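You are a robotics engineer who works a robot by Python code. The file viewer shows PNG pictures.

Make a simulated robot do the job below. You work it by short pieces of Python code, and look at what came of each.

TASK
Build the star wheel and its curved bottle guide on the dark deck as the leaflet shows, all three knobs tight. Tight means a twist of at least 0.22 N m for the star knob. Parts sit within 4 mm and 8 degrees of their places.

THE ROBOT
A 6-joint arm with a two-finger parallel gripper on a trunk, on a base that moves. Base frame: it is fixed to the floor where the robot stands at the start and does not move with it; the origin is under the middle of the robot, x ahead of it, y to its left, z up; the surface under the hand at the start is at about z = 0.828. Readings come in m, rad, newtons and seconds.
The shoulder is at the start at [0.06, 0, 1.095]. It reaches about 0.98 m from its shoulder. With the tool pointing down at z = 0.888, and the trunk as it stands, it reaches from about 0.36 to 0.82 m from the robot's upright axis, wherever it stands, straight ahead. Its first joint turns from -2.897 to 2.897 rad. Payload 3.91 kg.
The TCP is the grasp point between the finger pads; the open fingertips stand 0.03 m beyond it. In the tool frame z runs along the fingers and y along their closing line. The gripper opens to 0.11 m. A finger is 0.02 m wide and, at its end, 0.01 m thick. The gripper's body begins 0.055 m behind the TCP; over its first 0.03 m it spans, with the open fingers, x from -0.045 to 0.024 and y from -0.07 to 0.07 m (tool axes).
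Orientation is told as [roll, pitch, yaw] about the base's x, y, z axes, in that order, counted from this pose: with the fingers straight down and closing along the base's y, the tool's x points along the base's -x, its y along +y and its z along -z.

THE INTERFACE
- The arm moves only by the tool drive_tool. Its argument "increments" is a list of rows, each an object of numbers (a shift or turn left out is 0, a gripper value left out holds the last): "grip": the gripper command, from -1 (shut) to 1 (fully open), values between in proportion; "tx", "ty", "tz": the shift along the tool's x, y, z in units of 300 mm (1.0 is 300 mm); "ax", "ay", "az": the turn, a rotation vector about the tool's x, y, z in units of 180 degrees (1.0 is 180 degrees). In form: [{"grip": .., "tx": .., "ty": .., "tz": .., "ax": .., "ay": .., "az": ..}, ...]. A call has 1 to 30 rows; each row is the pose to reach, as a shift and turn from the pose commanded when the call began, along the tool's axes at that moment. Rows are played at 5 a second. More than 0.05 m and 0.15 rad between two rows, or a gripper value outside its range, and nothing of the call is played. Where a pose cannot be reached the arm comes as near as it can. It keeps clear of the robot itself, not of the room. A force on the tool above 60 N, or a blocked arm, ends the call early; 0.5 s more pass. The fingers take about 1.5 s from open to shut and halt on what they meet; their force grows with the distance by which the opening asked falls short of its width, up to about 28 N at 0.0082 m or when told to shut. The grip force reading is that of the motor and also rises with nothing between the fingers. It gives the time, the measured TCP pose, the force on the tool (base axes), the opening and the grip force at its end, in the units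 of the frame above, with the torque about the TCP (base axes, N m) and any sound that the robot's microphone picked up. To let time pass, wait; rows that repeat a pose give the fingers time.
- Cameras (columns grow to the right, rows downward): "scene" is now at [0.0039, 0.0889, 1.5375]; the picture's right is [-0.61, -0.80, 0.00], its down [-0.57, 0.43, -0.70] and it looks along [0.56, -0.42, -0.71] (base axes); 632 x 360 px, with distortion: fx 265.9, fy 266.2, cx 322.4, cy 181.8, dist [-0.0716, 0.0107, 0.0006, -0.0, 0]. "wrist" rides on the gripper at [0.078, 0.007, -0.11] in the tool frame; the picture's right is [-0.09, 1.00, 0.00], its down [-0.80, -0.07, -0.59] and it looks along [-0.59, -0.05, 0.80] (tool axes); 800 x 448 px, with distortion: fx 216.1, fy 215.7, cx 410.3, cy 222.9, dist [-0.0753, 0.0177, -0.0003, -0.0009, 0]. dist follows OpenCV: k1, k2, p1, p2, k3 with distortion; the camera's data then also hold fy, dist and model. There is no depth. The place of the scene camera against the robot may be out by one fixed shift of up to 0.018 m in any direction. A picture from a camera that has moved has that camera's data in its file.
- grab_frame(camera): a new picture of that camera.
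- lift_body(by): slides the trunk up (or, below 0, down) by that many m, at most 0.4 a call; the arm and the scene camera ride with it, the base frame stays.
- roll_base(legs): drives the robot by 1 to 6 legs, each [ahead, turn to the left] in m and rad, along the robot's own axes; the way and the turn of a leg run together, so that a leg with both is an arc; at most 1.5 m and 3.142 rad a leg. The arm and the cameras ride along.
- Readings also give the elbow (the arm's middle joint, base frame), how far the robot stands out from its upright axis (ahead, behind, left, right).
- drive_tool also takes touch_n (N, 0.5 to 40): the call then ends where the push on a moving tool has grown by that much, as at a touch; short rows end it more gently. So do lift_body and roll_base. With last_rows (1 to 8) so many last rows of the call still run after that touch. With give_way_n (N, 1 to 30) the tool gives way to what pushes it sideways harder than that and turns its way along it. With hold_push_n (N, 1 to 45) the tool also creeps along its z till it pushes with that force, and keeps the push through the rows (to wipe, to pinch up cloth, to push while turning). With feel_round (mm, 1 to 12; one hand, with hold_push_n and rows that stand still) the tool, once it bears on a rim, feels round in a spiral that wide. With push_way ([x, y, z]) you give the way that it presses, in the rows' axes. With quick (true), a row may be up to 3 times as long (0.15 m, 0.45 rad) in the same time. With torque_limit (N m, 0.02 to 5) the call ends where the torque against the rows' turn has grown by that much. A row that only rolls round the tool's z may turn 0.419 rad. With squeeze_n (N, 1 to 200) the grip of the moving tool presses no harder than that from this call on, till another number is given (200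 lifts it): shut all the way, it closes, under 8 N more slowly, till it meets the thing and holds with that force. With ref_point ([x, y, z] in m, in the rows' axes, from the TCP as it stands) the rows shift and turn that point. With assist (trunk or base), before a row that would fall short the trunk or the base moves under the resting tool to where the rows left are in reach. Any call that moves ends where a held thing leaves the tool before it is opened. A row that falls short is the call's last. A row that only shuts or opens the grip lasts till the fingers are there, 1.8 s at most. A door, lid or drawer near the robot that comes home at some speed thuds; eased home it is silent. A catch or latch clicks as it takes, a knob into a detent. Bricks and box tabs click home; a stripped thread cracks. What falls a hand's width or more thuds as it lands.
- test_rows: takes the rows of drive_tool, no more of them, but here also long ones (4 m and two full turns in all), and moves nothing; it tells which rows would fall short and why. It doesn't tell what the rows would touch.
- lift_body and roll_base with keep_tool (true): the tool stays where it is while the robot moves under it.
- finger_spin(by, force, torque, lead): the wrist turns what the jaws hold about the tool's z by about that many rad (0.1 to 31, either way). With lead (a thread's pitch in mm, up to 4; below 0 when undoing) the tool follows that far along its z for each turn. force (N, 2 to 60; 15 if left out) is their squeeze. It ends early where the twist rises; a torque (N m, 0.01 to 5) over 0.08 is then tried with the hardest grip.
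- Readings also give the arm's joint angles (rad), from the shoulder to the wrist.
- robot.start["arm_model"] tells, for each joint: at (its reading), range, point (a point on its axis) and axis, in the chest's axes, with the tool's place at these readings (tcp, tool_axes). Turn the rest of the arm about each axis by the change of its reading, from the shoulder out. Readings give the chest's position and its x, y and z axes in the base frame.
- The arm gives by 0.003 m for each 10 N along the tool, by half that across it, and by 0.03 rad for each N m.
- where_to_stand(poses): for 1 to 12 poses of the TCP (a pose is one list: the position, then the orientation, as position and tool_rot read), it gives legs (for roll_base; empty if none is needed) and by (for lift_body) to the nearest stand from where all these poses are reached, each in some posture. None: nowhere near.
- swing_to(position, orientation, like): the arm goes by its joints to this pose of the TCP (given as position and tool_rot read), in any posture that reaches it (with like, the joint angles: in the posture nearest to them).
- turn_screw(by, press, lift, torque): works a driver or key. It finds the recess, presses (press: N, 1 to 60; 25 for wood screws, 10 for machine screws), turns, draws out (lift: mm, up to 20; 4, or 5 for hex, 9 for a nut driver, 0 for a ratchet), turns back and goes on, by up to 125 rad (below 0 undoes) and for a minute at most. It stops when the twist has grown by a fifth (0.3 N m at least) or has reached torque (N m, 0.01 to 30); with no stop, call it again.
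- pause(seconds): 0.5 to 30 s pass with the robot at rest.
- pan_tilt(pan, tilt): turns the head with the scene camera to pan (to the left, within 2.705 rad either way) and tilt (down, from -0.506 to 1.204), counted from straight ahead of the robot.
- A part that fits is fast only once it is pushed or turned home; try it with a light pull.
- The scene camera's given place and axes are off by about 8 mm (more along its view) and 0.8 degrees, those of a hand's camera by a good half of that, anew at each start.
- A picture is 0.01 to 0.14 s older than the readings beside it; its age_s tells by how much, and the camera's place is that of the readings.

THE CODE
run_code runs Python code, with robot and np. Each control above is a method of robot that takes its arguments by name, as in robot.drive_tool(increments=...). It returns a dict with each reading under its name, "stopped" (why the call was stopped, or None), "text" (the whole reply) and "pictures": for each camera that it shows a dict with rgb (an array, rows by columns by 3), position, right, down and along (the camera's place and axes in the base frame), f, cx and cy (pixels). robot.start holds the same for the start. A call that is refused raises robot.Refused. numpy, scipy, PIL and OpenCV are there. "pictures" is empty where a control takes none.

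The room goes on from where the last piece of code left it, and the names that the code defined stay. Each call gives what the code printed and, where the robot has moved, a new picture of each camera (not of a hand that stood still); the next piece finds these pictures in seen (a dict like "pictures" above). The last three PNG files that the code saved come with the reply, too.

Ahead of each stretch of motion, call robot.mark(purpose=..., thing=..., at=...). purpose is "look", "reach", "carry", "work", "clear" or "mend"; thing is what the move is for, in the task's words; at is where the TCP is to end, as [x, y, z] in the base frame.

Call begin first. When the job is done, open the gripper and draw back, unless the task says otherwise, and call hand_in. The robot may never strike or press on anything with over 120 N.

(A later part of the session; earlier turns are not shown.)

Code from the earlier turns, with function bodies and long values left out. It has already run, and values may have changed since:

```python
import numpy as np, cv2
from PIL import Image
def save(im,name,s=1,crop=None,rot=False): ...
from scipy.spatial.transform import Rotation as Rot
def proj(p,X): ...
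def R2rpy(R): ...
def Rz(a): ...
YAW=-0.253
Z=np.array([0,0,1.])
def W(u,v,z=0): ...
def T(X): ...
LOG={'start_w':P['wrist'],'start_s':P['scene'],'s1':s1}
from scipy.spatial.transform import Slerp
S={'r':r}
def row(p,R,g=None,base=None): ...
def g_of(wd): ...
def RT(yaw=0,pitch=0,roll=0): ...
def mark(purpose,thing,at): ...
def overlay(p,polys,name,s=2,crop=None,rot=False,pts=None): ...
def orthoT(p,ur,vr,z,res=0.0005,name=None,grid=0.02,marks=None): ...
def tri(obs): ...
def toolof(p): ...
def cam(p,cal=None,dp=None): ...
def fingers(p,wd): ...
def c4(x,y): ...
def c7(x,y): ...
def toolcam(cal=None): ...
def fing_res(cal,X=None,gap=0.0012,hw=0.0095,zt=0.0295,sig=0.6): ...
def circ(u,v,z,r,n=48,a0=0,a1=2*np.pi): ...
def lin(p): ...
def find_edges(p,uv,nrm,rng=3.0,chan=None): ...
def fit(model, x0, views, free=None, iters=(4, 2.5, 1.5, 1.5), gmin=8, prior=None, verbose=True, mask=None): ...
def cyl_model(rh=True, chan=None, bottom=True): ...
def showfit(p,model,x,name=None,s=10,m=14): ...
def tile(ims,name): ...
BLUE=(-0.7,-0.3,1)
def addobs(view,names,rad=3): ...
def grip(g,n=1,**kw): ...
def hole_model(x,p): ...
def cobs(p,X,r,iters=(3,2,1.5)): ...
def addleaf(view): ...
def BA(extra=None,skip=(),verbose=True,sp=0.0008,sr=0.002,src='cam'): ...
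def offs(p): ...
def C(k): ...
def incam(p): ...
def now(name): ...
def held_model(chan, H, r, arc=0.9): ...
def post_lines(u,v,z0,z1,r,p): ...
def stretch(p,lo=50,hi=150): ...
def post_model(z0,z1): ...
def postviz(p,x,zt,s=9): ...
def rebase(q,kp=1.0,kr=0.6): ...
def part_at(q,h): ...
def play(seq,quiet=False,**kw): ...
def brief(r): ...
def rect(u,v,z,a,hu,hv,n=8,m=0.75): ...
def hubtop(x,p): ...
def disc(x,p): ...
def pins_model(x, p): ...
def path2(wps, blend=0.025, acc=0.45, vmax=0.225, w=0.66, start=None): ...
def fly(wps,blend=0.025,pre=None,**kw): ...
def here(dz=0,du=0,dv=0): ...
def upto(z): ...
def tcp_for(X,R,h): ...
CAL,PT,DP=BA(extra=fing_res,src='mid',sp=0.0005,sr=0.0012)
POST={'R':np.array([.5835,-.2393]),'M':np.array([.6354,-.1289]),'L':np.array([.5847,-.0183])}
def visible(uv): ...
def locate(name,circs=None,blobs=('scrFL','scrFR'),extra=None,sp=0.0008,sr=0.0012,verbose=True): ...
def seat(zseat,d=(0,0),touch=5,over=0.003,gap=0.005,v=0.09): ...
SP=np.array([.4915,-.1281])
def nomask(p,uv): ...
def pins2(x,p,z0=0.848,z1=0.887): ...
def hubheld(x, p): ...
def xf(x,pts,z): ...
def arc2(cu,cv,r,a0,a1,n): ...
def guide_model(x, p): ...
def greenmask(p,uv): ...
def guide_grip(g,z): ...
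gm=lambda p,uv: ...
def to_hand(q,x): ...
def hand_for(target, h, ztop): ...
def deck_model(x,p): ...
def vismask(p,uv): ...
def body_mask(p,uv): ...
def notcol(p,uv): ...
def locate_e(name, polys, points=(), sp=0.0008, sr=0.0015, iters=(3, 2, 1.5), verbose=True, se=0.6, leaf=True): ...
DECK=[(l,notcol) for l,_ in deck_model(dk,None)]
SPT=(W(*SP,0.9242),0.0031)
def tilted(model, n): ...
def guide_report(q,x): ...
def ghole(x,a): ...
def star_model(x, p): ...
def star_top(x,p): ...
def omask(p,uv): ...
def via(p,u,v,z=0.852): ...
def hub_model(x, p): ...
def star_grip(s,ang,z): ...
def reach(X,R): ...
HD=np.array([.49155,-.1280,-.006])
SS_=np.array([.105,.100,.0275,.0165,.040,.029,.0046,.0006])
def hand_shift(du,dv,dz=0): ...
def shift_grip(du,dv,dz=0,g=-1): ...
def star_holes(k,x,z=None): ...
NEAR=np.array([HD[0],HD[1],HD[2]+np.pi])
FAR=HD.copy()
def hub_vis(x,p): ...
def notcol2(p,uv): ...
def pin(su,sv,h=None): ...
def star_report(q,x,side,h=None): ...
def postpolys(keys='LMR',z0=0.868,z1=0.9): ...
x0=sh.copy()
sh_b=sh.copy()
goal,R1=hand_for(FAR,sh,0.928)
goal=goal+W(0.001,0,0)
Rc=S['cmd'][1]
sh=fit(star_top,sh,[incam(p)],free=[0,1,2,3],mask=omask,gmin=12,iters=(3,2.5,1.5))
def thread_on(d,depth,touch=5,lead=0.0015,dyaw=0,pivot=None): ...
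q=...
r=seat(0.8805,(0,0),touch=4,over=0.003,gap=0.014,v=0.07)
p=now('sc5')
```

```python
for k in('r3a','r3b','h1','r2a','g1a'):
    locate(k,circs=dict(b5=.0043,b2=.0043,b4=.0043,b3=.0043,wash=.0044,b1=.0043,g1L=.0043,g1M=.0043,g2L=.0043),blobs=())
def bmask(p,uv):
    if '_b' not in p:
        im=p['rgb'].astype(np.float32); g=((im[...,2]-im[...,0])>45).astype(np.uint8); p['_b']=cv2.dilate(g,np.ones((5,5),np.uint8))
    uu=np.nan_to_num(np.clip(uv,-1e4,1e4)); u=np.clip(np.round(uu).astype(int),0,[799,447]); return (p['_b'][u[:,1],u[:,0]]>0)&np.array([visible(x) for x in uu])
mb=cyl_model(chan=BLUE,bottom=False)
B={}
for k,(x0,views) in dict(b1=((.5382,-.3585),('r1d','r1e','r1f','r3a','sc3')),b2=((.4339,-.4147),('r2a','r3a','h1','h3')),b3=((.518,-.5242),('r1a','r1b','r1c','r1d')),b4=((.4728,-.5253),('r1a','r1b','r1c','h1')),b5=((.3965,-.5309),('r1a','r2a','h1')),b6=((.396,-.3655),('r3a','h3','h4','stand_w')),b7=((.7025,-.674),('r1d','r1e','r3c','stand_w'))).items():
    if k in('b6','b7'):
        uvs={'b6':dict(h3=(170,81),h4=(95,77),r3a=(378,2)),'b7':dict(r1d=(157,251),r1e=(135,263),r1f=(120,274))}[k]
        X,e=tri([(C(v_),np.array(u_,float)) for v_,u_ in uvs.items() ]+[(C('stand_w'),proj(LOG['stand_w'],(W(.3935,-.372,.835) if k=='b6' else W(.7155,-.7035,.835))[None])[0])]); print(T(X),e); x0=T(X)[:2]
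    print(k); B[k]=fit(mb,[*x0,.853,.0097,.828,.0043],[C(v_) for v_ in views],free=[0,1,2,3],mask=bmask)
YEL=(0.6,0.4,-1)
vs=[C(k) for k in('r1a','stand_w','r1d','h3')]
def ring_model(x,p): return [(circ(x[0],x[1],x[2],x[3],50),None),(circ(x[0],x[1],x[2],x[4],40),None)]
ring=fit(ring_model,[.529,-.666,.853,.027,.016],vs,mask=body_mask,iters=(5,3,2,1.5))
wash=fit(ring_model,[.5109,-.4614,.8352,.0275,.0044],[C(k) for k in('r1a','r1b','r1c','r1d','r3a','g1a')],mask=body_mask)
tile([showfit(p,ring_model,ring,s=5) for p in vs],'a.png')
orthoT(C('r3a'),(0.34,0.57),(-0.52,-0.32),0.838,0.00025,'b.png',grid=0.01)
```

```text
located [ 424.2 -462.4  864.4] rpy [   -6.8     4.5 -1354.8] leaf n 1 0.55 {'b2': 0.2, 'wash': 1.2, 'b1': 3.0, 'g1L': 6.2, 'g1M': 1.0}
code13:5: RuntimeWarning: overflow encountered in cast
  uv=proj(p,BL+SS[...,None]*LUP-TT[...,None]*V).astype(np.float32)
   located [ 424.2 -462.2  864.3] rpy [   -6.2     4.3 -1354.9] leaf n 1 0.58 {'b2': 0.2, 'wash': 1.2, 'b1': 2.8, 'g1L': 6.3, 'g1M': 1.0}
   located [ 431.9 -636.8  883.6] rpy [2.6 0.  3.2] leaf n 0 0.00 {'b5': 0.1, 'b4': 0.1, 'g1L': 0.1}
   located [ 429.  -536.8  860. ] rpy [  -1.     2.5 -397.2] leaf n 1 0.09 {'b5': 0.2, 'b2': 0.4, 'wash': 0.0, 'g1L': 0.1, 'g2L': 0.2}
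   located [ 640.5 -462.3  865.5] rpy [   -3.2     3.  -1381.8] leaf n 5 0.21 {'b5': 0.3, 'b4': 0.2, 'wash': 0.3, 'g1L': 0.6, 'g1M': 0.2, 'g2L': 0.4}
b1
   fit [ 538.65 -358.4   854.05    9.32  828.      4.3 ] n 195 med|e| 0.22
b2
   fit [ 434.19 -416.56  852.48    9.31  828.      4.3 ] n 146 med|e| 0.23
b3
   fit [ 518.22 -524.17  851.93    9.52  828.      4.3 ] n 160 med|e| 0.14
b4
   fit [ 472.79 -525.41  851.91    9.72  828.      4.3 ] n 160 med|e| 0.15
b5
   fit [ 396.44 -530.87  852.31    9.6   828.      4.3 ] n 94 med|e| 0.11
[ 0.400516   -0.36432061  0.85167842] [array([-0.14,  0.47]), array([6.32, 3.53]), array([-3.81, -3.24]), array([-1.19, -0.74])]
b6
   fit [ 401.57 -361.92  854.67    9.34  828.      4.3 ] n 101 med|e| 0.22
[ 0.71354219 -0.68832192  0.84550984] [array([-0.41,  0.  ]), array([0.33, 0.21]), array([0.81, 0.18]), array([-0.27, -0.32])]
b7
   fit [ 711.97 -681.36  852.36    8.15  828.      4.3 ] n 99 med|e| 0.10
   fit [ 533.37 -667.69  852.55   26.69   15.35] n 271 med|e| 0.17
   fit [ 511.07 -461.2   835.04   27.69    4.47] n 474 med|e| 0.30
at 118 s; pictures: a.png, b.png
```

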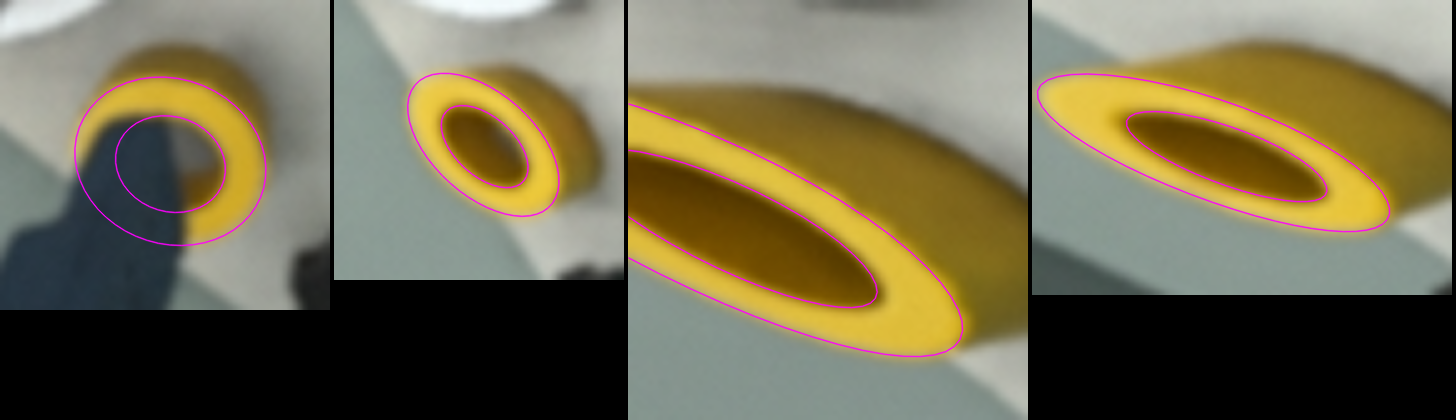

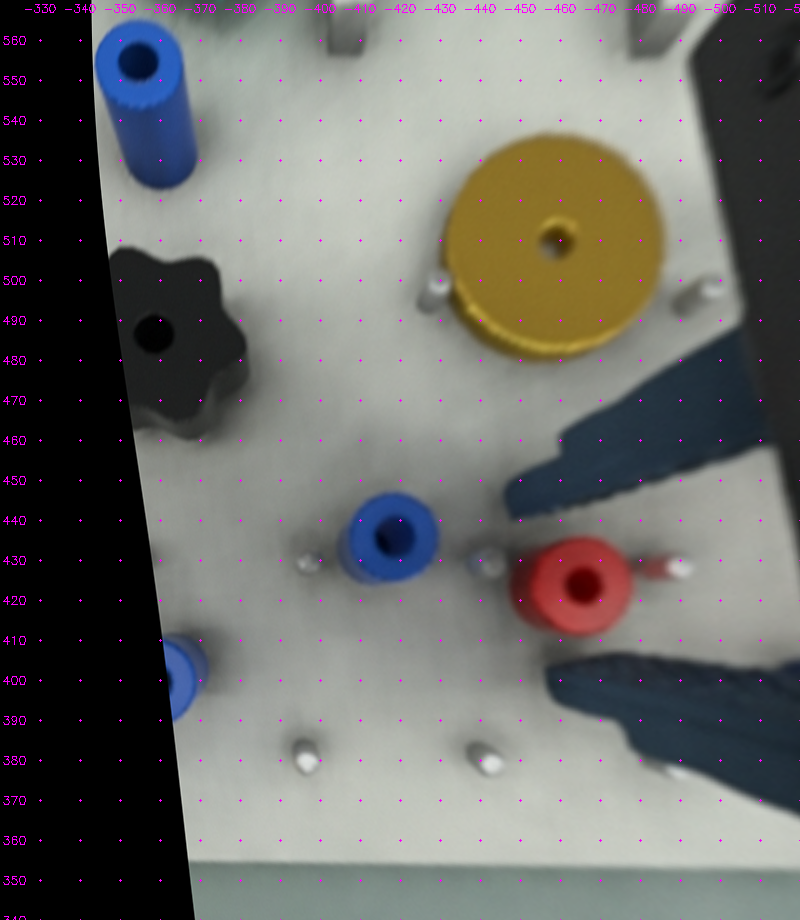

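```python
for k in('r3a','r3b'): DP.pop(k)
B['b2']=fit(mb,[.4339,-.4155,.8525,.0097,.828,.0043],[C(v_) for v_ in('r2a','r3a','h1','h3','stand_w')],free=[0,1,3],mask=bmask)
B['b6']=fit(mb,[.3975,-.3640,.8525,.0097,.828,.0043],[C(v_) for v_ in('r3a','h3','h4','stand_w')],free=[0,1,3],mask=bmask,iters=(5,3,2,1.5))
B['b7']=fit(mb,[.709,-.679,.8525,.0097,.828,.0043],[C(v_) for v_ in('r1d','r1e','r3c','stand_w','sc3')],free=[0,1,3],mask=bmask)
tile([showfit(C(k),mb,B['b6'],s=6) for k in('r3a','h3','stand_w')]+[showfit(C(k),mb,B['b7'],s=8) for k in('r1d','stand_w')],'a.png')
KN={'k1':np.array([.4784,-.3625]),'k2':np.array([.603,-.667]),'k3':np.array([.662,-.664])}
OBST={'peg%d%d'%(i,j):(u_,-.3529-.046*j,.0032) for i,u_ in enumerate((.4296,.380)) for j in range(5)}
OBST.update({'kp%d'%j:(.497,-.363-.066*j,.004) for j in range(3)})
OBST.update({k:(b_[0],b_[1],.010) for k,b_ in B.items()}); OBST.update({k:(*x,.023) for k,x in KN.items()})
OBST.update(wash=(.511,-.4613,.028),ring=(.5334,-.6677,.027))
for i,a in enumerate(np.radians(np.linspace(-56,56,25))): OBST['g2_%d'%i]=(.7077-.144+.144*np.cos(a),-.489+.144*np.sin(a),.016)
for i,v_ in enumerate((-.411,-.489,-.567)):
    for j,u_ in enumerate(np.arange(.562,.73,.006)): OBST['rail%d_%d'%(i,j)]=(u_,v_,.006)
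for j,u_ in enumerate(np.arange(.36,.66,.01)): OBST['deck%d'%j]=(u_,-.29,.010)
def clearance(k,yaw,opening,r0,th=0.011):
    u0,v0=OBST[k][:2]; best=(1,None)
    for n,(u_,v_,rr) in OBST.items():
        if n==k: continue
        du,dv=u_-u0,v_-v0; a=abs(np.cos(yaw)*du+np.sin(yaw)*dv); b=abs(-np.sin(yaw)*du+np.cos(yaw)*dv)
        d=np.hypot(max(a-0.010,0),max(r0-b,b-(opening/2+th),0))-rr
        if d<best[0]: best=(d,n)
    return best
ys=np.radians(np.arange(-105,46,15))
print('   ',np.degrees(ys).round())
for k in B: print(k,np.round(B[k][:2]*1000,1),[int(clearance(k,y,0.032,0.009)[0]*1000) for y in ys])
```

```text
fit [ 434.23 -416.7   852.5     9.42  828.      4.3 ] n 200 med|e| 0.23
   fit [ 396.42 -358.16  852.5    16.55  828.      4.3 ] n 44 med|e| 0.42
   fit [ 711.86 -681.    852.5     8.14  828.      4.3 ] n 130 med|e| 0.12
Traceback (most recent call last):
  File "code67", line 6, in <module>
    tile([showfit(C(k),mb,B['b6'],s=6) for k in('r3a','h3','stand_w')]+[showfit(C(k),mb,B['b7'],s=8) for k in('r1d','stand_w')],'a.png')
          ~~~~~~~^^^^^^^^^^^^^^^^^^^^^
  File "code16", line 50, in showfit
    return overlay(p,pls,name,s,cr)
  File "code7", line 5, in overlay
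    im=cv2.resize(im,None,fx=s,fy=s,interpolation=cv2.INTER_CUBIC)
cv2.error: OpenCV(4.12.0) /io/opencv/modules/imgproc/src/resize.cpp:4208: error: (-215:Assertion failed) !ssize.empty() in function 'resize'
at 118 s; pictures: none, as the robot has not moved
```

```python
tile([orthoT(C(k),(0.37,0.44),(-0.40,-0.33),0.8525,0.00025,grid=0.01) for k in('h3','h4','stand_w','r3a')],'a.png')
tile([orthoT(C(k),(0.57,0.75),(-0.72,-0.63),0.8525,0.0003,grid=0.01) for k in('r1d','r3c','stand_w','sc3')],'b.png')
```

```text
at 118 s; pictures: a.png, b.png
```

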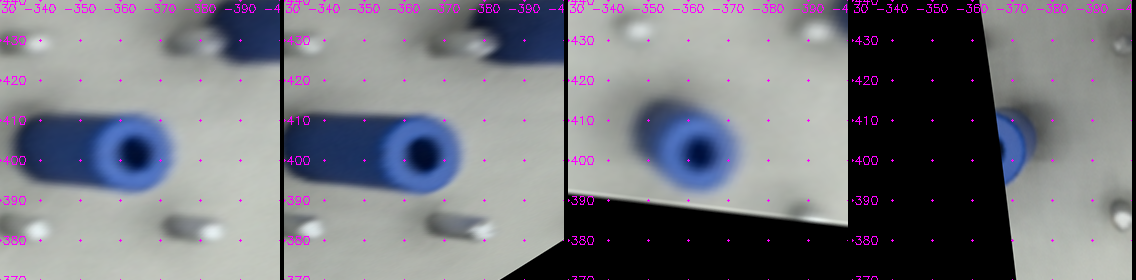

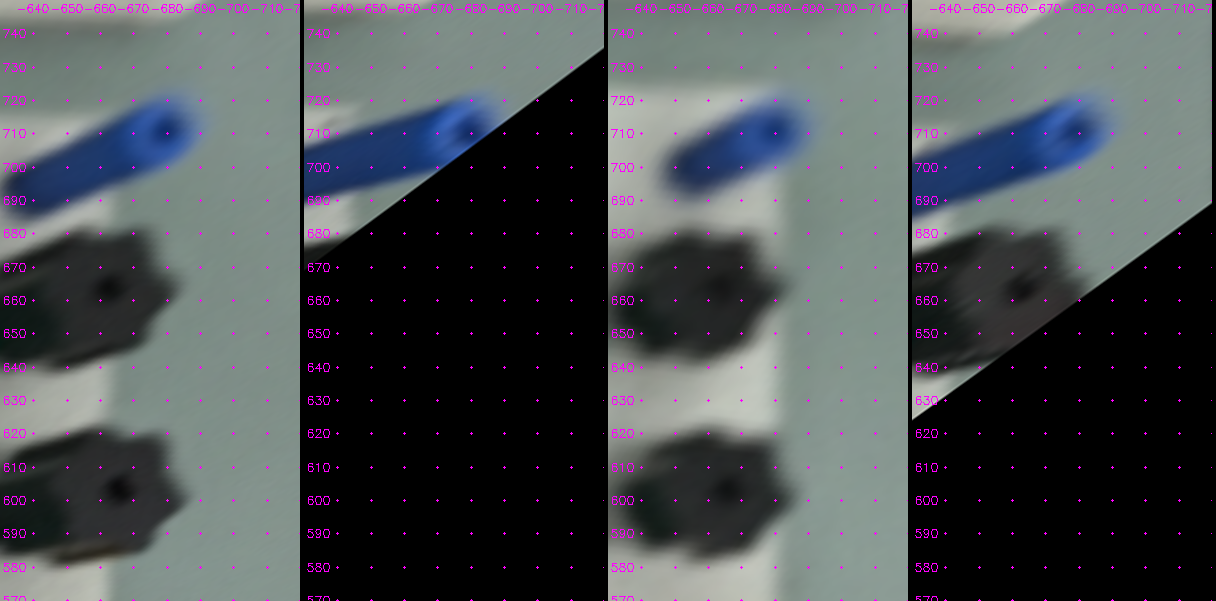

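```python
B['b6']=np.array([.4017,-.3633]); B['b7']=np.array([.711,-.680]); B['b2']=np.array([.4342,-.4165])
KN={'k1':np.array([.4784,-.3625]),'k2':np.array([.603,-.6655]),'k3':np.array([.6635,-.663])}
OBST={'peg%d%d'%(i,j):(u_,-.3529-.046*j,.0032) for i,u_ in enumerate((.4296,.3825)) for j in range(5)}
OBST.update({'kp%d'%j:(.498,-.363-.066*j,.004) for j in range(3)})
OBST.update({k:(b_[0],b_[1],.010) for k,b_ in B.items()}); OBST.update({k:(*x,.022) for k,x in KN.items()})
OBST.update(wash=(.511,-.4613,.028),ring=(.5334,-.6677,.027))
for i,a in enumerate(np.radians(np.linspace(-56,56,25))): OBST['g2_%d'%i]=(.7077-.144+.144*np.cos(a),-.489+.144*np.sin(a),.016)
for i,v_ in enumerate((-.411,-.489,-.567)):
    for j,u_ in enumerate(np.arange(.562,.73,.006)): OBST['rail%d_%d'%(i,j)]=(u_,v_,.006)
for j,u_ in enumerate(np.arange(.36,.66,.01)): OBST['deck%d'%j]=(u_,-.29,.010)
def clearance(k,yaw,opening,r0,th=0.011):
    u0,v0=OBST[k][:2]; best=(1,None)
    for n,(u_,v_,rr) in OBST.items():
        if n==k: continue
        du,dv=u_-u0,v_-v0; a=abs(np.cos(yaw)*du+np.sin(yaw)*dv); b=abs(-np.sin(yaw)*du+np.cos(yaw)*dv)
        d=np.hypot(max(a-0.010,0),max(r0-b,b-(opening/2+th),0))-rr
        if d<best[0]: best=(d,n)
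    return best
ys=np.radians(np.arange(-105,46,15))
print('   ',np.degrees(ys).round())
for k in B: print(k,np.round(B[k][:2]*1000,1),[int(clearance(k,y,0.032,0.009)[0]*1000) for y in ys])
for k in('b7','b6'):
    print(k,[reach(W(*B[k][:2],z),RT(-0.5)) for z in(0.864,0.93,0.98)])
t=robot.test_rows(increments=[row(upto(0.98),S['cmd'][1]),row(W(.66,-.6,.96),RT(-.5)),row(W(*B['b7'],.925),RT(-.5)),row(W(*B['b7'],.864),RT(-.5))]); print(t['text'])
t=robot.test_rows(increments=[row(upto(0.98),S['cmd'][1]),row(W(*B['b6'],.95),RT(-.3)),row(W(*B['b6'],.864),RT(-.3))]); print(t['text'])
```

```text
[-105.  -90.  -75.  -60.  -45.  -30.  -15.    0.   15.   30.   45.]
b1 [ 538.6 -358.4] [8, 9, 9, 8, 12, 18, 24, 22, 23, 22, 15]
b2 [ 434.2 -416.5] [2, 5, 8, 5, 2, -2, -3, -3, -3, -3, -3]
b3 [ 518.2 -524.2] [6, 8, 7, 7, 12, 8, 6, 6, 2, 4, 3]
b4 [ 472.8 -525.4] [6, 8, 7, 6, 8, 7, 7, 11, 18, 19, 13]
b5 [ 396.4 -530.9] [-3, -3, -3, -3, -3, -3, -1, 1, 5, 5, 2]
b6 [ 401.7 -363.3] [-3, -2, 0, 0, 0, 5, 8, 5, 2, -1, -3]
b7 [ 711. -680.] [1, 0, 1, 7, 13, 17, 18, 15, 9, 3, 0]
b7 [(array([ 0.69,  1.36,  0.5 ,  0.  ,  1.28, -0.2 ]), 0.0), (array([ 0.69,  1.28,  0.49,  0.  ,  1.37, -0.2 ]), 0.0), (array([ 0.69,  1.26,  0.4 ,  0.  ,  1.48, -0.2 ]), 0.0)]
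b6 [(array([ 0.57,  0.5 ,  2.47,  0.  ,  0.17, -0.08]), 0.0), (array([ 0.57,  0.3 ,  2.46,  0.  ,  0.37, -0.08]), 0.0), (array([ 0.57,  0.17,  2.44,  0.  ,  0.54, -0.08]), 0.0)]
every row is in reach
every row is in reach
at 118 s; pictures: scene, wrist
```

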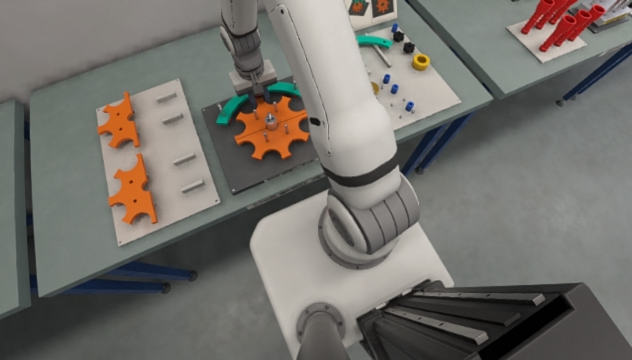

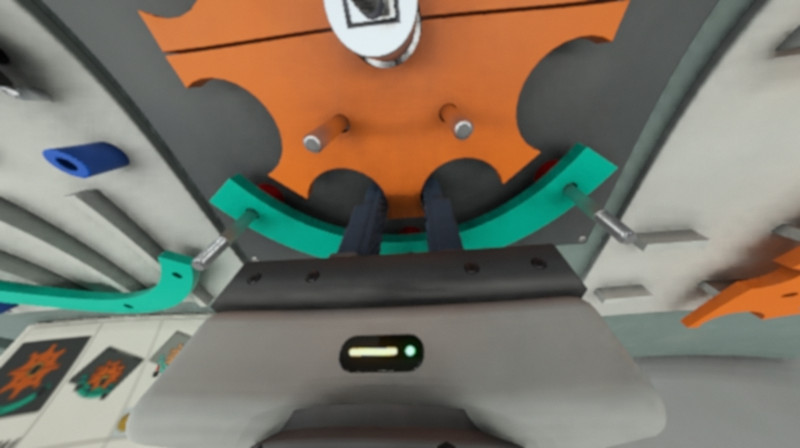

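```python
hb=held_model(BLUE,0.0245,0.0097,arc=0.8)
def leave_and_reach(thing_off,open_w,thing,X,R,zc=0.985,via=None,open2=None,vdown=0.10,above=0.075):
    mark('clear',thing_off,upto(zc)); grip(g_of(open_w),quiet=True)
    mark('reach',thing,X); Rc=S['cmd'][1]; g2_=None if open2 is None else g_of(open2)
    A_=X+above*Z; c=upto(zc)
    if via is None:
        f=np.clip((T(c)[1]+0.29)/(T(c)[1]-T(X)[1]+1e-9),0.0,0.8); m=c+f*(A_-c); m[2]=zc-0.005
        via=[(m,Slerp([0,1],Rot.from_matrix([Rc,R]))(f).as_matrix(),None,g2_)] if f>0.15 else []
    return fly([(c,Rc)]+via+[(A_,R,None,g2_),(X,R,vdown)])
def blue_grip(name):
    p=now(name+'1'); zt=0.8524-p['tcp'][0][2]
    x=fit(hb,[0,0,zt,0.0045,0],[incam(p)],free=[0,1,4],iters=(5,3,2,1.5))
    assert abs(x[0])<0.005 and abs(x[1])<0.005 and np.linalg.norm(S['r']['ft_force'])<4
    r=shift_grip(x[0]*0.8,x[1]*0.8) if max(abs(x[0])-0.001,abs(x[1]))>0.0016 else grip(-1)
    p=now(name+'2'); zt=(zt+0.8524-p['tcp'][0][2])/2
    x=fit(hb,[x[0]*0.5,0,zt,0.0045,0],[incam(p)],free=[0,1,3,4],iters=(5,3,2,1.5))
    assert r['finger_force']>20 and 0.015<r['width']<0.021
    return x
BIAS=W(0.001,-0.0005,0)
def carry(thing,H,xy,ztip,zseat,R1=None,zc=0.995,lift=0.045,gap=0.012):
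    R1=RT(0) if R1 is None else R1; Rc=S['cmd'][1]; goal=tcp_for(W(*xy,ztip+gap),R1,H)+BIAS
    mark('carry',thing,tcp_for(W(*xy,zseat),R1,H))
    c=here(lift); A_=goal.copy(); A_[2]=max(zc,goal[2]+0.035)
    f=float(np.clip((-0.31-T(c)[1])/(T(A_)[1]-T(c)[1]),0.05,0.9)); m=c+f*(A_-c); m[2]=zc
    if np.linalg.norm((m-c)[:2])<0.06: wp=[(upto(zc),Rc)]
    else: wp=[(c,Rc),(m,Slerp([0,1],Rot.from_matrix([Rc,R1]))(f).as_matrix())]
    return fly(wp+[(A_,R1),(goal,R1,0.07)])
def notblue(p,uv):
    bmask(p,uv); uu=np.nan_to_num(np.clip(uv,-1e4,1e4)); u=np.clip(np.round(uu).astype(int),0,[799,447]); return (p['_b'][u[:,1],u[:,0]]==0)&body_mask(p,uv)
LMP=[]
def deck_locate(name,zp=0.868,**kw):
    p=C(name); polys=DECK+[(l,notblue) for k in 'LMR' for l in post_lines(*POST[k],zp+0.005,0.9 if k=='M' else 0.912,0.0039,p)]
    polys+=[(l,notblue) for su in(1,-1) for sv in(1,-1) for l in post_lines(*pin(su,sv),zp,0.901,0.0039,p)]
    polys+=[(circ(*HD[:2],0.8971,0.015,40),notblue)]+LMP
    pts=[SPT]+[(PT[k],rr) for k,rr in LMC.items()]
    q=locate_e(name,polys,pts,verbose=False,**kw)
    print('   located',np.round(T(q['tcp'][0])*1000,1),'rpy',np.round(R2rpy(Rz(-YAW)@q['tcp'][1])*1000,1)); return q
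LMC=dict(g2L=.0043,wash=.0044,g2R=.0043)
def pinviz(q,xy,zt,z0=0.8645,s=10):
    pls=post_lines(xy[0],xy[1],z0,zt,0.004,q)+[circ(xy[0],xy[1],zt,0.004,20),circ(xy[0],xy[1],z0,0.004,20)]
    uv=np.concatenate([proj(q,l) for l in pls]); m=10
    cr=(max(int(uv[:,0].min()-m),0),max(int(uv[:,1].min()-m),0),min(int(uv[:,0].max()+m),800),min(int(uv[:,1].max()+m),448))
    if cr[2]<=cr[0] or cr[3]<=cr[1]: return np.zeros((10,10,3),np.uint8)
    return overlay(q,pls,None,s,cr)
r=leave_and_reach('star wheel half',0.036,'blue spacer',W(*B['b1'][:2],0.8648),RT(0),open2=0.033)
xh=blue_grip('b1'); H=(xh[0],xh[1],xh[2]-0.0245); TGT=pin(1,1)
r=carry('blue spacer',H,TGT,0.9045,0.8645)
p=now('b13'); q=deck_locate('b13')
xh=fit(hb,xh,[incam(p)],free=[0,1,3,4]); H=((H[0]+xh[0])/2,(H[1]+xh[1])/2,H[2])
print('bottom',np.round(part_at(q,H)*1000,1),'target',np.round(TGT*1000,1))
tile([pinviz(q,pin(su,sv),0.9045) for su in(1,-1) for sv in(1,-1)]+[showfit(incam(p),hb,xh,s=8)],'a.png')
```

```text
rows 14
t=122.3 uvz [ 539.1 -358.6  865.1] rpy [ 0.    -0.001  0.002] F [-0.5  1.1  0.1] M [0.01 0.03 0.01] w 0.0335 gf 0.1 q [0.387, 0.628, 0.0, 2.112, 0.003, 0.398, -0.403] chest z 1.0951
   meas-cmd mm [ 0.5 -0.2  0.3] mrad [ 0. -1.  2.]
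   mid uvz [ 538.8 -358.5  864.2] rpy [-0.6 -1.7  0.2]  minus cmd [ 0.1 -0.1 -0.6] [-0.6 -1.7  0.2]
   fit [  0.45  -1.44 -11.78   4.5   -0.49] n 64 med|e| 0.12
t=123.0 uvz [ 539.2 -358.5  864.8] rpy [-0.002 -0.001  0.002] F [-0.3  0.5  0.4] M [ 0.   -0.01  0.04] w 0.0188 gf 28.3 q [0.387, 0.63, 0.0, 2.112, 0.003, 0.398, -0.403] chest z 1.0951
   >> mean force: [-0.1, 0.15, 0.26]
   meas-cmd mm [ 0.6 -0.1  0. ] mrad [-2. -1.  2.]
   mid uvz [ 538.9 -358.5  863.9] rpy [-1.7 -1.8  0.2]  minus cmd [ 0.2 -0.1 -0.9] [-1.7 -1.8  0.2]
   fit [  0.5   -0.24 -11.63   4.28  -0.44] n 62 med|e| 0.18
   rows 14
t=126.2 uvz [532.6 -98.8 952.1] rpy [-0.002 -0.001  0.002] F [ 0.2  0.4 -0.2] M [-0.01  0.03  0.  ] w 0.0188 gf 27.9 q [-0.222, 0.386, 0.0, 2.201, 0.002, 0.553, 0.209] chest z 1.0951
   meas-cmd mm [ 0.4  0.7 -0.5] mrad [-2. -1.  2.]
   mid uvz [532.6 -98.4 951.1] rpy [-0.8 -1.5 -0.4]  minus cmd [ 0.4  1.1 -1.6] [-0.8 -1.5 -0.4]
   located [532.2 -99.  951.9] rpy [ 2.4 -1.8  0.1]
   fit [  0.39  -0.25 -11.63   3.98  -0.1 ] n 53 med|e| 0.11
bottom [532.7 -99.2 915.8] target [531.7 -99.2]
at 126 s; pictures: scene, wrist
```

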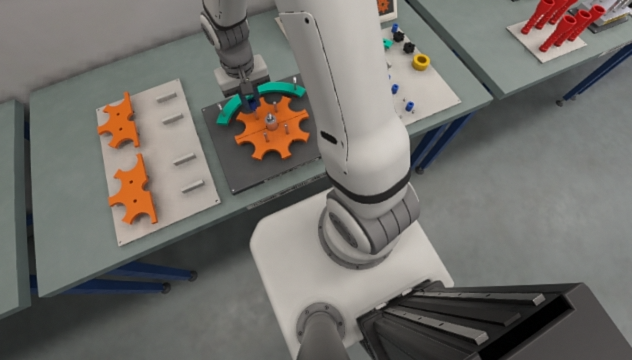

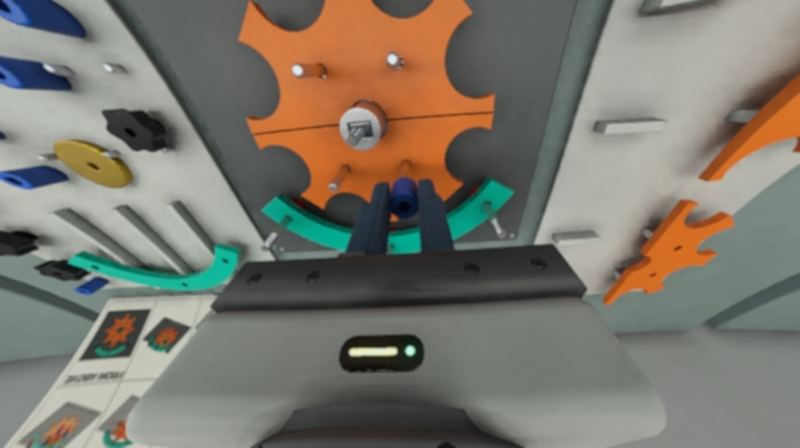

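```python
print(Image.open('a.png').size)
def tile(ims,name,maxw=1600):
    h=max(i.shape[0] for i in ims); im=np.concatenate([np.pad(i,((0,h-i.shape[0]),(0,4),(0,0))) for i in ims],1)
    if im.shape[1]>maxw: f=maxw/im.shape[1]; im=cv2.resize(im,None,fx=f,fy=f,interpolation=cv2.INTER_AREA)
    Image.fromarray(im).save(name)
tile([pinviz(q,pin(su,sv),0.9045,s=8) for su in(1,-1) for sv in(1,-1)],'a.png')
def star_out(x,p): return [c for i,c in enumerate(star_top(x,p)) if i<7]
om2=lambda p,uv: omask(p,uv)&notblue(p,uv)
sN=fit(star_out,[*NEAR,.8645,*SS_],[q],free=[0,1,2],mask=om2,gmin=12)
sF=fit(star_out,[*FAR,.8645,*SS_],[q],free=[0,1,2],mask=om2,gmin=12)
hv=fit(hub_vis,[*HD,.8543],[q],free=[0,1,2],mask=notblue,gmin=12,iters=(2,1.5))
```

```text
(2004, 552)
   fit [ 4.91650e+02 -1.28030e+02  3.13313e+03  8.64500e+02  1.05000e+02
  1.00000e+02  2.75000e+01  1.65000e+01  4.00000e+01  2.90000e+01
  4.60000e+00  6.00000e-01] n 94 med|e| 0.24
   fit [ 4.9294e+02 -1.2786e+02 -8.2500e+00  8.6450e+02  1.0500e+02  1.0000e+02
  2.7500e+01  1.6500e+01  4.0000e+01  2.9000e+01  4.6000e+00  6.0000e-01] n 90 med|e| 0.37
   fit [ 491.48 -128.11   -4.24  854.3 ] n 116 med|e| 0.25
at 126 s; pictures: a.png
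```

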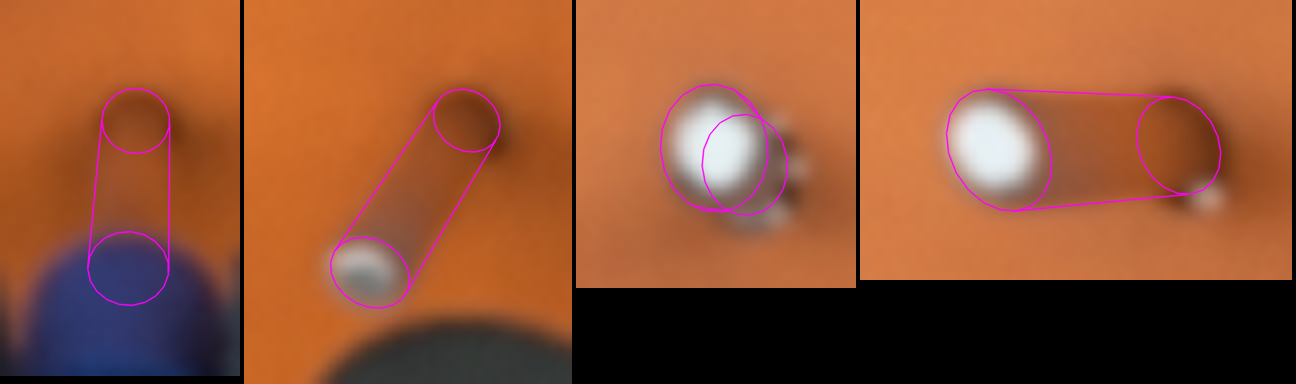

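```python
def put_on(q,H,xy,zseat,touch=7,gain=0.9):
    X=part_at(q,H); d=(np.asarray(xy)-X[:2])*gain; depth=X[2]-zseat+0.0035
    print('   correction',np.round(d*1000,1),'depth %.1f'%(depth*1000)); z0=T(q['tcp'][0])[2]
    r=thread_on(d,depth,touch=touch,lead=0.003)
    zb=r['position'][2]+H[2]; ok=abs(zb-zseat)<0.003 and (bool(r['stopped']) or r['ft_force'][2]>1.5)
    print('   bottom z %.1f'%(zb*1000),'SEATED' if ok else 'NOT SEATED'); return ok
ok=put_on(q,H,TGT,0.8645)
p=now('b14'); save(p['rgb'],'a.png',6,(320,110,500,260))
```

```text
correction [-0.9 -0.1] depth 54.8
t=129.3 uvz [530.6 -98.5 901.1] rpy [-0.002 -0.001  0.002] F [-0.5 -0.1  1.3] M [0.04 0.   0.01] w 0.0188 gf 27.9 q [-0.223, 0.497, 0.0, 2.22, 0.0, 0.422, 0.209] chest z 1.0951
   >> stopped in row 12: the force on the tool changed by as much as was asked; the commanded pose now lies on the row's line, as far along as the tool got
   meas-cmd mm [-0.8  1.  -0. ] mrad [-2. -1.  2.]
   bottom z 865.0 SEATED
   mid uvz [530.4 -99.2 900.9] rpy [-1.2 -1.8  0.9]  minus cmd [-0.9  0.4 -0.2] [-1.2 -1.8  0.9]
at 129 s; pictures: scene, wrist, a.png
```

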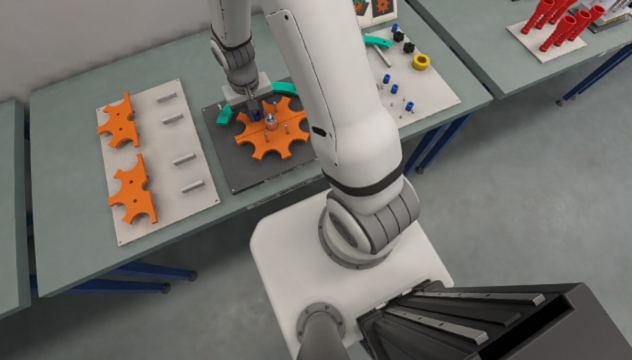

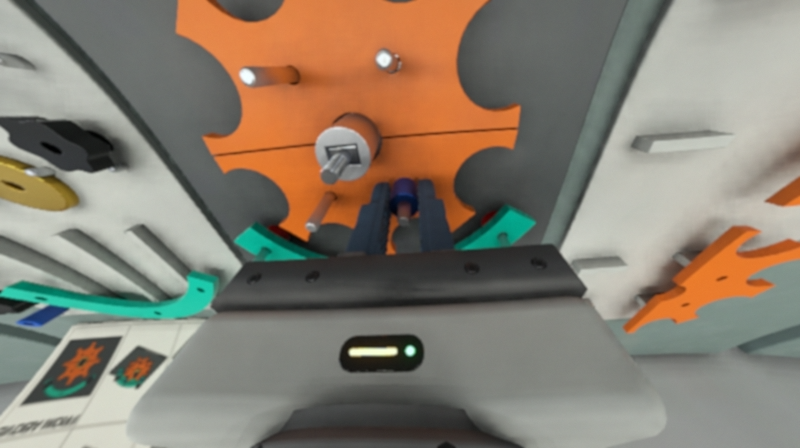

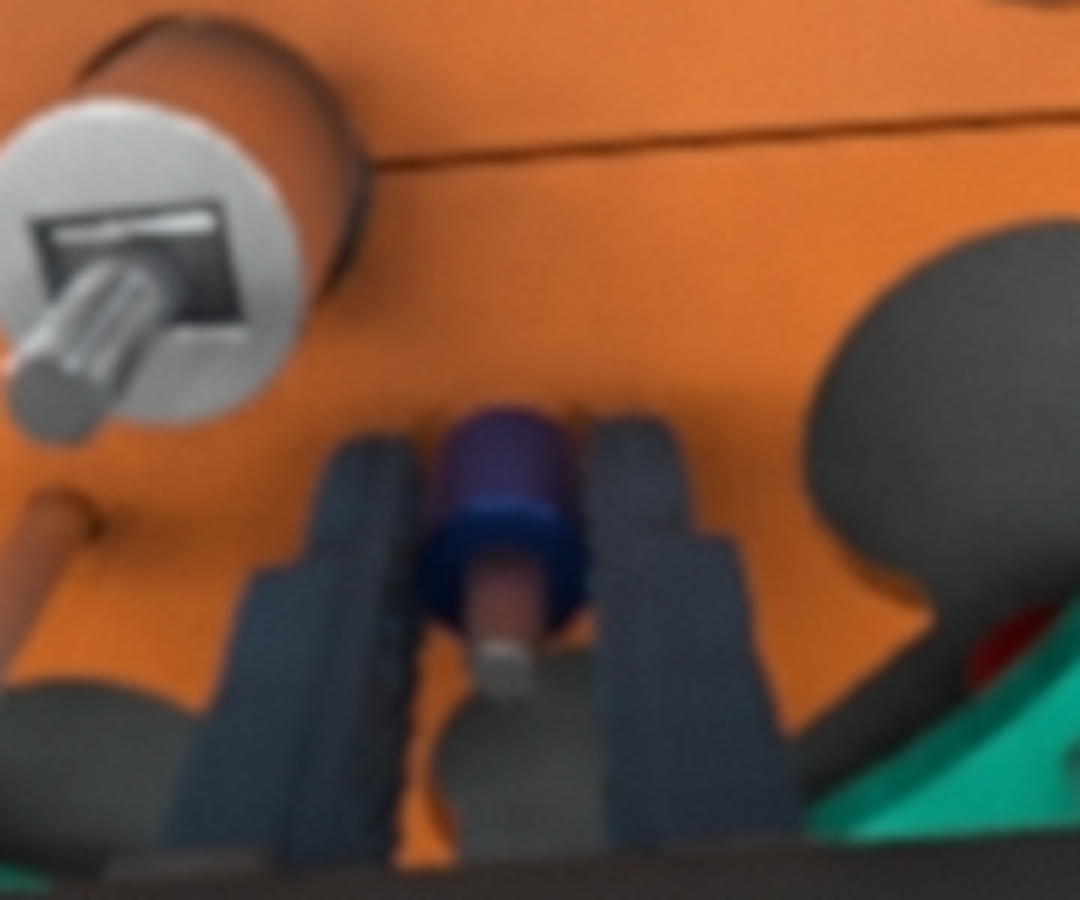

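```python
LMP=[(l,om2) for s_ in(sN,sF) for l,_ in star_out(s_,None)]
BIAS=W(0.0006,-0.0003,0)
def blue_cycle(k,yaw,xy,ztip,prev='blue spacer',R1=None):
    r=leave_and_reach(prev,0.032,'blue spacer',W(*B[k][:2],0.8648),RT(np.radians(yaw)))
    xh=blue_grip(k); H=(xh[0],xh[1],xh[2]-0.0245); OBST.pop(k)
    r=carry('blue spacer',H,xy,ztip,0.8648,R1=R1)
    p=now(k+'3'); q=deck_locate(k+'3')
    x2=fit(hb,xh,[incam(p)],free=[0,1,3,4]); H=((H[0]+x2[0])/2,(H[1]+x2[1])/2,H[2])
    X=part_at(q,H); print('bottom',np.round(X*1000,1),'target',np.round(np.array(xy)*1000,1))
    ims=[pinviz(q,xy,ztip),showfit(incam(p),hb,x2,s=8)]; S['H']=H
    if np.linalg.norm(X[:2]-xy)>0.003 or np.linalg.norm(x2[:2]-xh[:2])>0.0015: tile(ims,'a.png'); print('CHECK'); return False
    ok=put_on(q,H,xy,0.8648)
    p=now(k+'4'); tile(ims+[cv2.resize(p['rgb'][150:260,350:460],None,fx=5,fy=5,interpolation=cv2.INTER_CUBIC)],'a.png'); return ok
ok=blue_cycle('b6',-15,pin(-1,1),0.9045)
```

```text
rows 15
t=133.2 uvz [ 400.5 -362.6  863.1] rpy [ 0.002  0.001 -0.253] F [ 0.5 -0.2 -0.5] M [ 0.02 -0.03  0.  ] w 0.0319 gf 0.1 q [0.567, 0.503, 0.0, 2.468, 0.009, 0.171, -0.333] chest z 1.0951
   meas-cmd mm [-1.2  0.7 -1.7] mrad [2.2 0.5 8.8]
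   mid uvz [ 401.  -362.8  862.7] rpy [   1.3    0.7 -255.2]  minus cmd [-0.7  0.5 -2.1] [1.4 0.4 6.6]
   fit [  0.18   0.63 -10.26   4.5   -0.55] n 63 med|e| 0.14
t=133.9 uvz [ 400.5 -362.6  863.5] rpy [ 0.002  0.001 -0.253] F [ 1.2  0.1 -0.3] M [ 0.    0.   -0.03] w 0.0184 gf 28.2 q [0.567, 0.503, 0.0, 2.468, 0.007, 0.173, -0.332] chest z 1.0951
   >> mean force: [0.18, 0.01, -0.28]
   meas-cmd mm [-1.2  0.7 -1.3] mrad [2.2 0.5 8.8]
   mid uvz [ 401.  -362.9  863.1] rpy [   1.2    0.7 -255.2]  minus cmd [-0.7  0.4 -1.7] [1.3 0.3 6.6]
   fit [ -0.14  -0.18 -10.47   4.14  -0.66] n 45 med|e| 0.08
   rows 14
t=137.2 uvz [452.2 -98.2 951.2] rpy [0.004 0.001 0.001] F [ 0.7  0.5 -0.1] M [ 0.01 -0.02 -0.03] w 0.0184 gf 28.3 q [-0.269, 0.258, 0.0, 2.428, 0.009, 0.457, 0.25] chest z 1.0951
   meas-cmd mm [-0.3  0.6 -0.3] mrad [4. 1. 1.]
   mid uvz [451.8 -98.4 950.4] rpy [3.7 2.1 1.2]  minus cmd [-0.6  0.5 -1. ] [3.7 2.1 1.2]
   located [452.2 -99.3 951.3] rpy [ 4.2  2.  -0. ]
   fit [ -0.12  -0.1  -10.47   3.99  -0.35] n 56 med|e| 0.07
bottom [452.  -99.3 916.3] target [451.7 -98.8]
   correction [-0.2  0.4] depth 55.0
t=140.3 uvz [450.5 -97.3 900.3] rpy [0.004 0.001 0.001] F [0.2 0.1 1.7] M [-0.    0.01 -0.01] w 0.0184 gf 27.9 q [-0.272, 0.4, 0.0, 2.445, 0.01, 0.298, 0.25] chest z 1.0951
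   >> stopped in row 12: the force on the tool changed by as much as was asked; the commanded pose now lies on the row's line, as far along as the tool got
   meas-cmd mm [-1.7  1.1  0. ] mrad [4. 1. 1.]
   bottom z 865.3 SEATED
   mid uvz [450.8 -97.9 900.1] rpy [ 2.6  1.1 -0.1]  minus cmd [-1.4  0.5 -0.1] [ 2.6  1.1 -0.1]
at 140 s; pictures: scene, wrist, a.png
```

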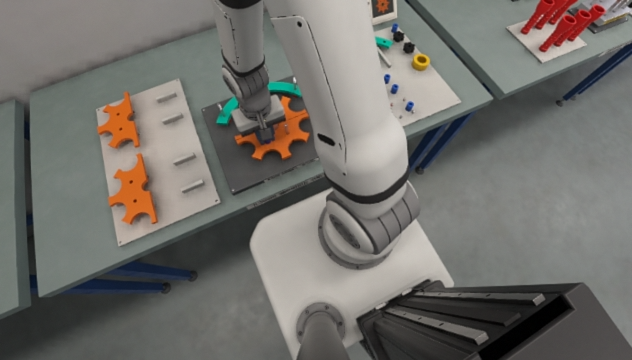

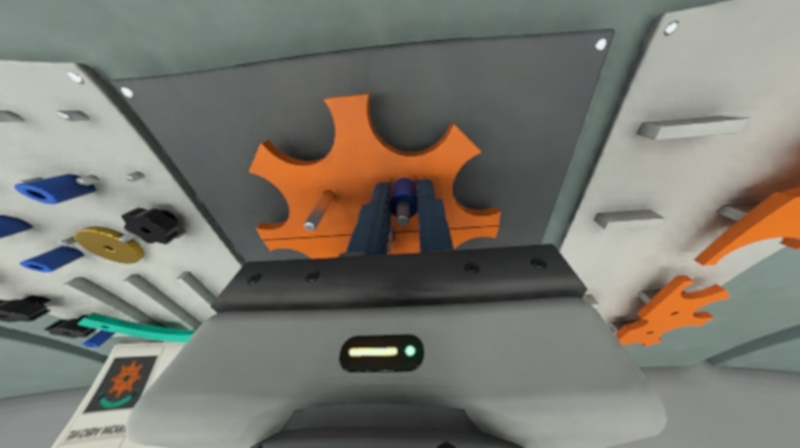

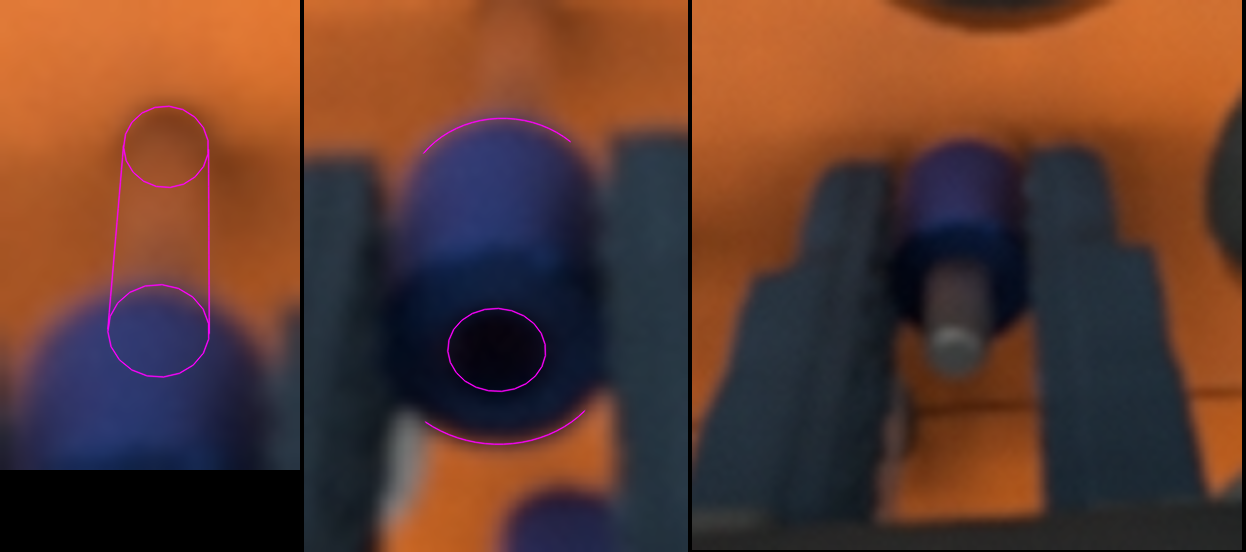

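```python
ok=blue_cycle('b5',22,pin(-1,-1),0.9045)
```

```text
rows 18
t=144.8 uvz [ 396.3 -532.   864.6] rpy [0.003 0.002 0.384] F [ 0.9 -0.1  0.3] M [ 0.   -0.01 -0.02] w 0.0325 gf 0.0 q [0.899, 0.621, 0.0, 2.131, -0.003, 0.393, -1.292] chest z 1.0952
   meas-cmd mm [-0.1 -1.2 -0.2] mrad [2. 3. 0.]
   mid uvz [ 396.2 -531.7  864.2] rpy [  2.8   2.1 383.5]  minus cmd [-0.2 -0.8 -0.6] [ 1.8  3.  -0.4]
   fit [ -0.26   1.17 -11.79   4.5   -0.49] n 64 med|e| 0.16
t=145.6 uvz [ 396.4 -532.1  864.6] rpy [0.003 0.002 0.384] F [-0.1 -0.5  0.1] M [0. 0. 0.] w 0.0189 gf 27.8 q [0.899, 0.621, 0.0, 2.131, -0.003, 0.391, -1.292] chest z 1.0951
   >> mean force: [0.29, 0.12, 0.31]
   meas-cmd mm [-0.  -1.2 -0.2] mrad [2. 3. 0.]
   mid uvz [ 396.4 -531.7  864.1] rpy [  2.6   2.1 383.5]  minus cmd [-0.  -0.9 -0.7] [ 1.6  2.9 -0.4]
   fit [ -0.36  -0.2  -11.77   4.15  -0.62] n 56 med|e| 0.15
   rows 15
t=149.1 uvz [ 451.3 -155.9  954.4] rpy [ 0.003 -0.001  0.001] F [-1.   0.4 -1.2] M [-0.03 -0.01  0.03] w 0.0189 gf 28.6 q [-0.098, 0.234, 0.0, 2.457, 0.007, 0.45, 0.077] chest z 1.0952
   meas-cmd mm [-1.   1.   1.6] mrad [ 3. -1.  1.]
   mid uvz [ 451.6 -156.   953.6] rpy [ 2.9 -1.   1.6]  minus cmd [-0.7  0.9  0.8] [ 2.9 -1.   1.6]
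   located [ 452.  -156.8  953.5] rpy [ 3.7 -0.8  1.6]
   fit [ -0.33  -0.13 -11.77   4.03  -0.31] n 51 med|e| 0.08
bottom [ 451.7 -156.8  917.2] target [ 451.4 -156.8]
   correction [-0.3  0.1] depth 55.9
t=152.1 uvz [ 451.1 -157.1  902.2] rpy [ 0.001 -0.001  0.002] F [-0.7 -0.4  1.2] M [-0.04  0.03 -0.02] w 0.0189 gf 28.1 q [-0.098, 0.384, 0.0, 2.475, 0.009, 0.283, 0.075] chest z 1.0951
   >> stopped in row 12: the force on the tool changed by as much as was asked; the commanded pose now lies on the row's line, as far along as the tool got
   meas-cmd mm [-1.  -0.3  0.1] mrad [ 1. -1.  2.]
   bottom z 865.9 SEATED
   mid uvz [ 451.4 -157.1  901.5] rpy [0.5 0.  2.1]  minus cmd [-0.6 -0.3 -0.6] [0.5 0.  2.1]
at 152 s; pictures: scene, wrist, a.png
```

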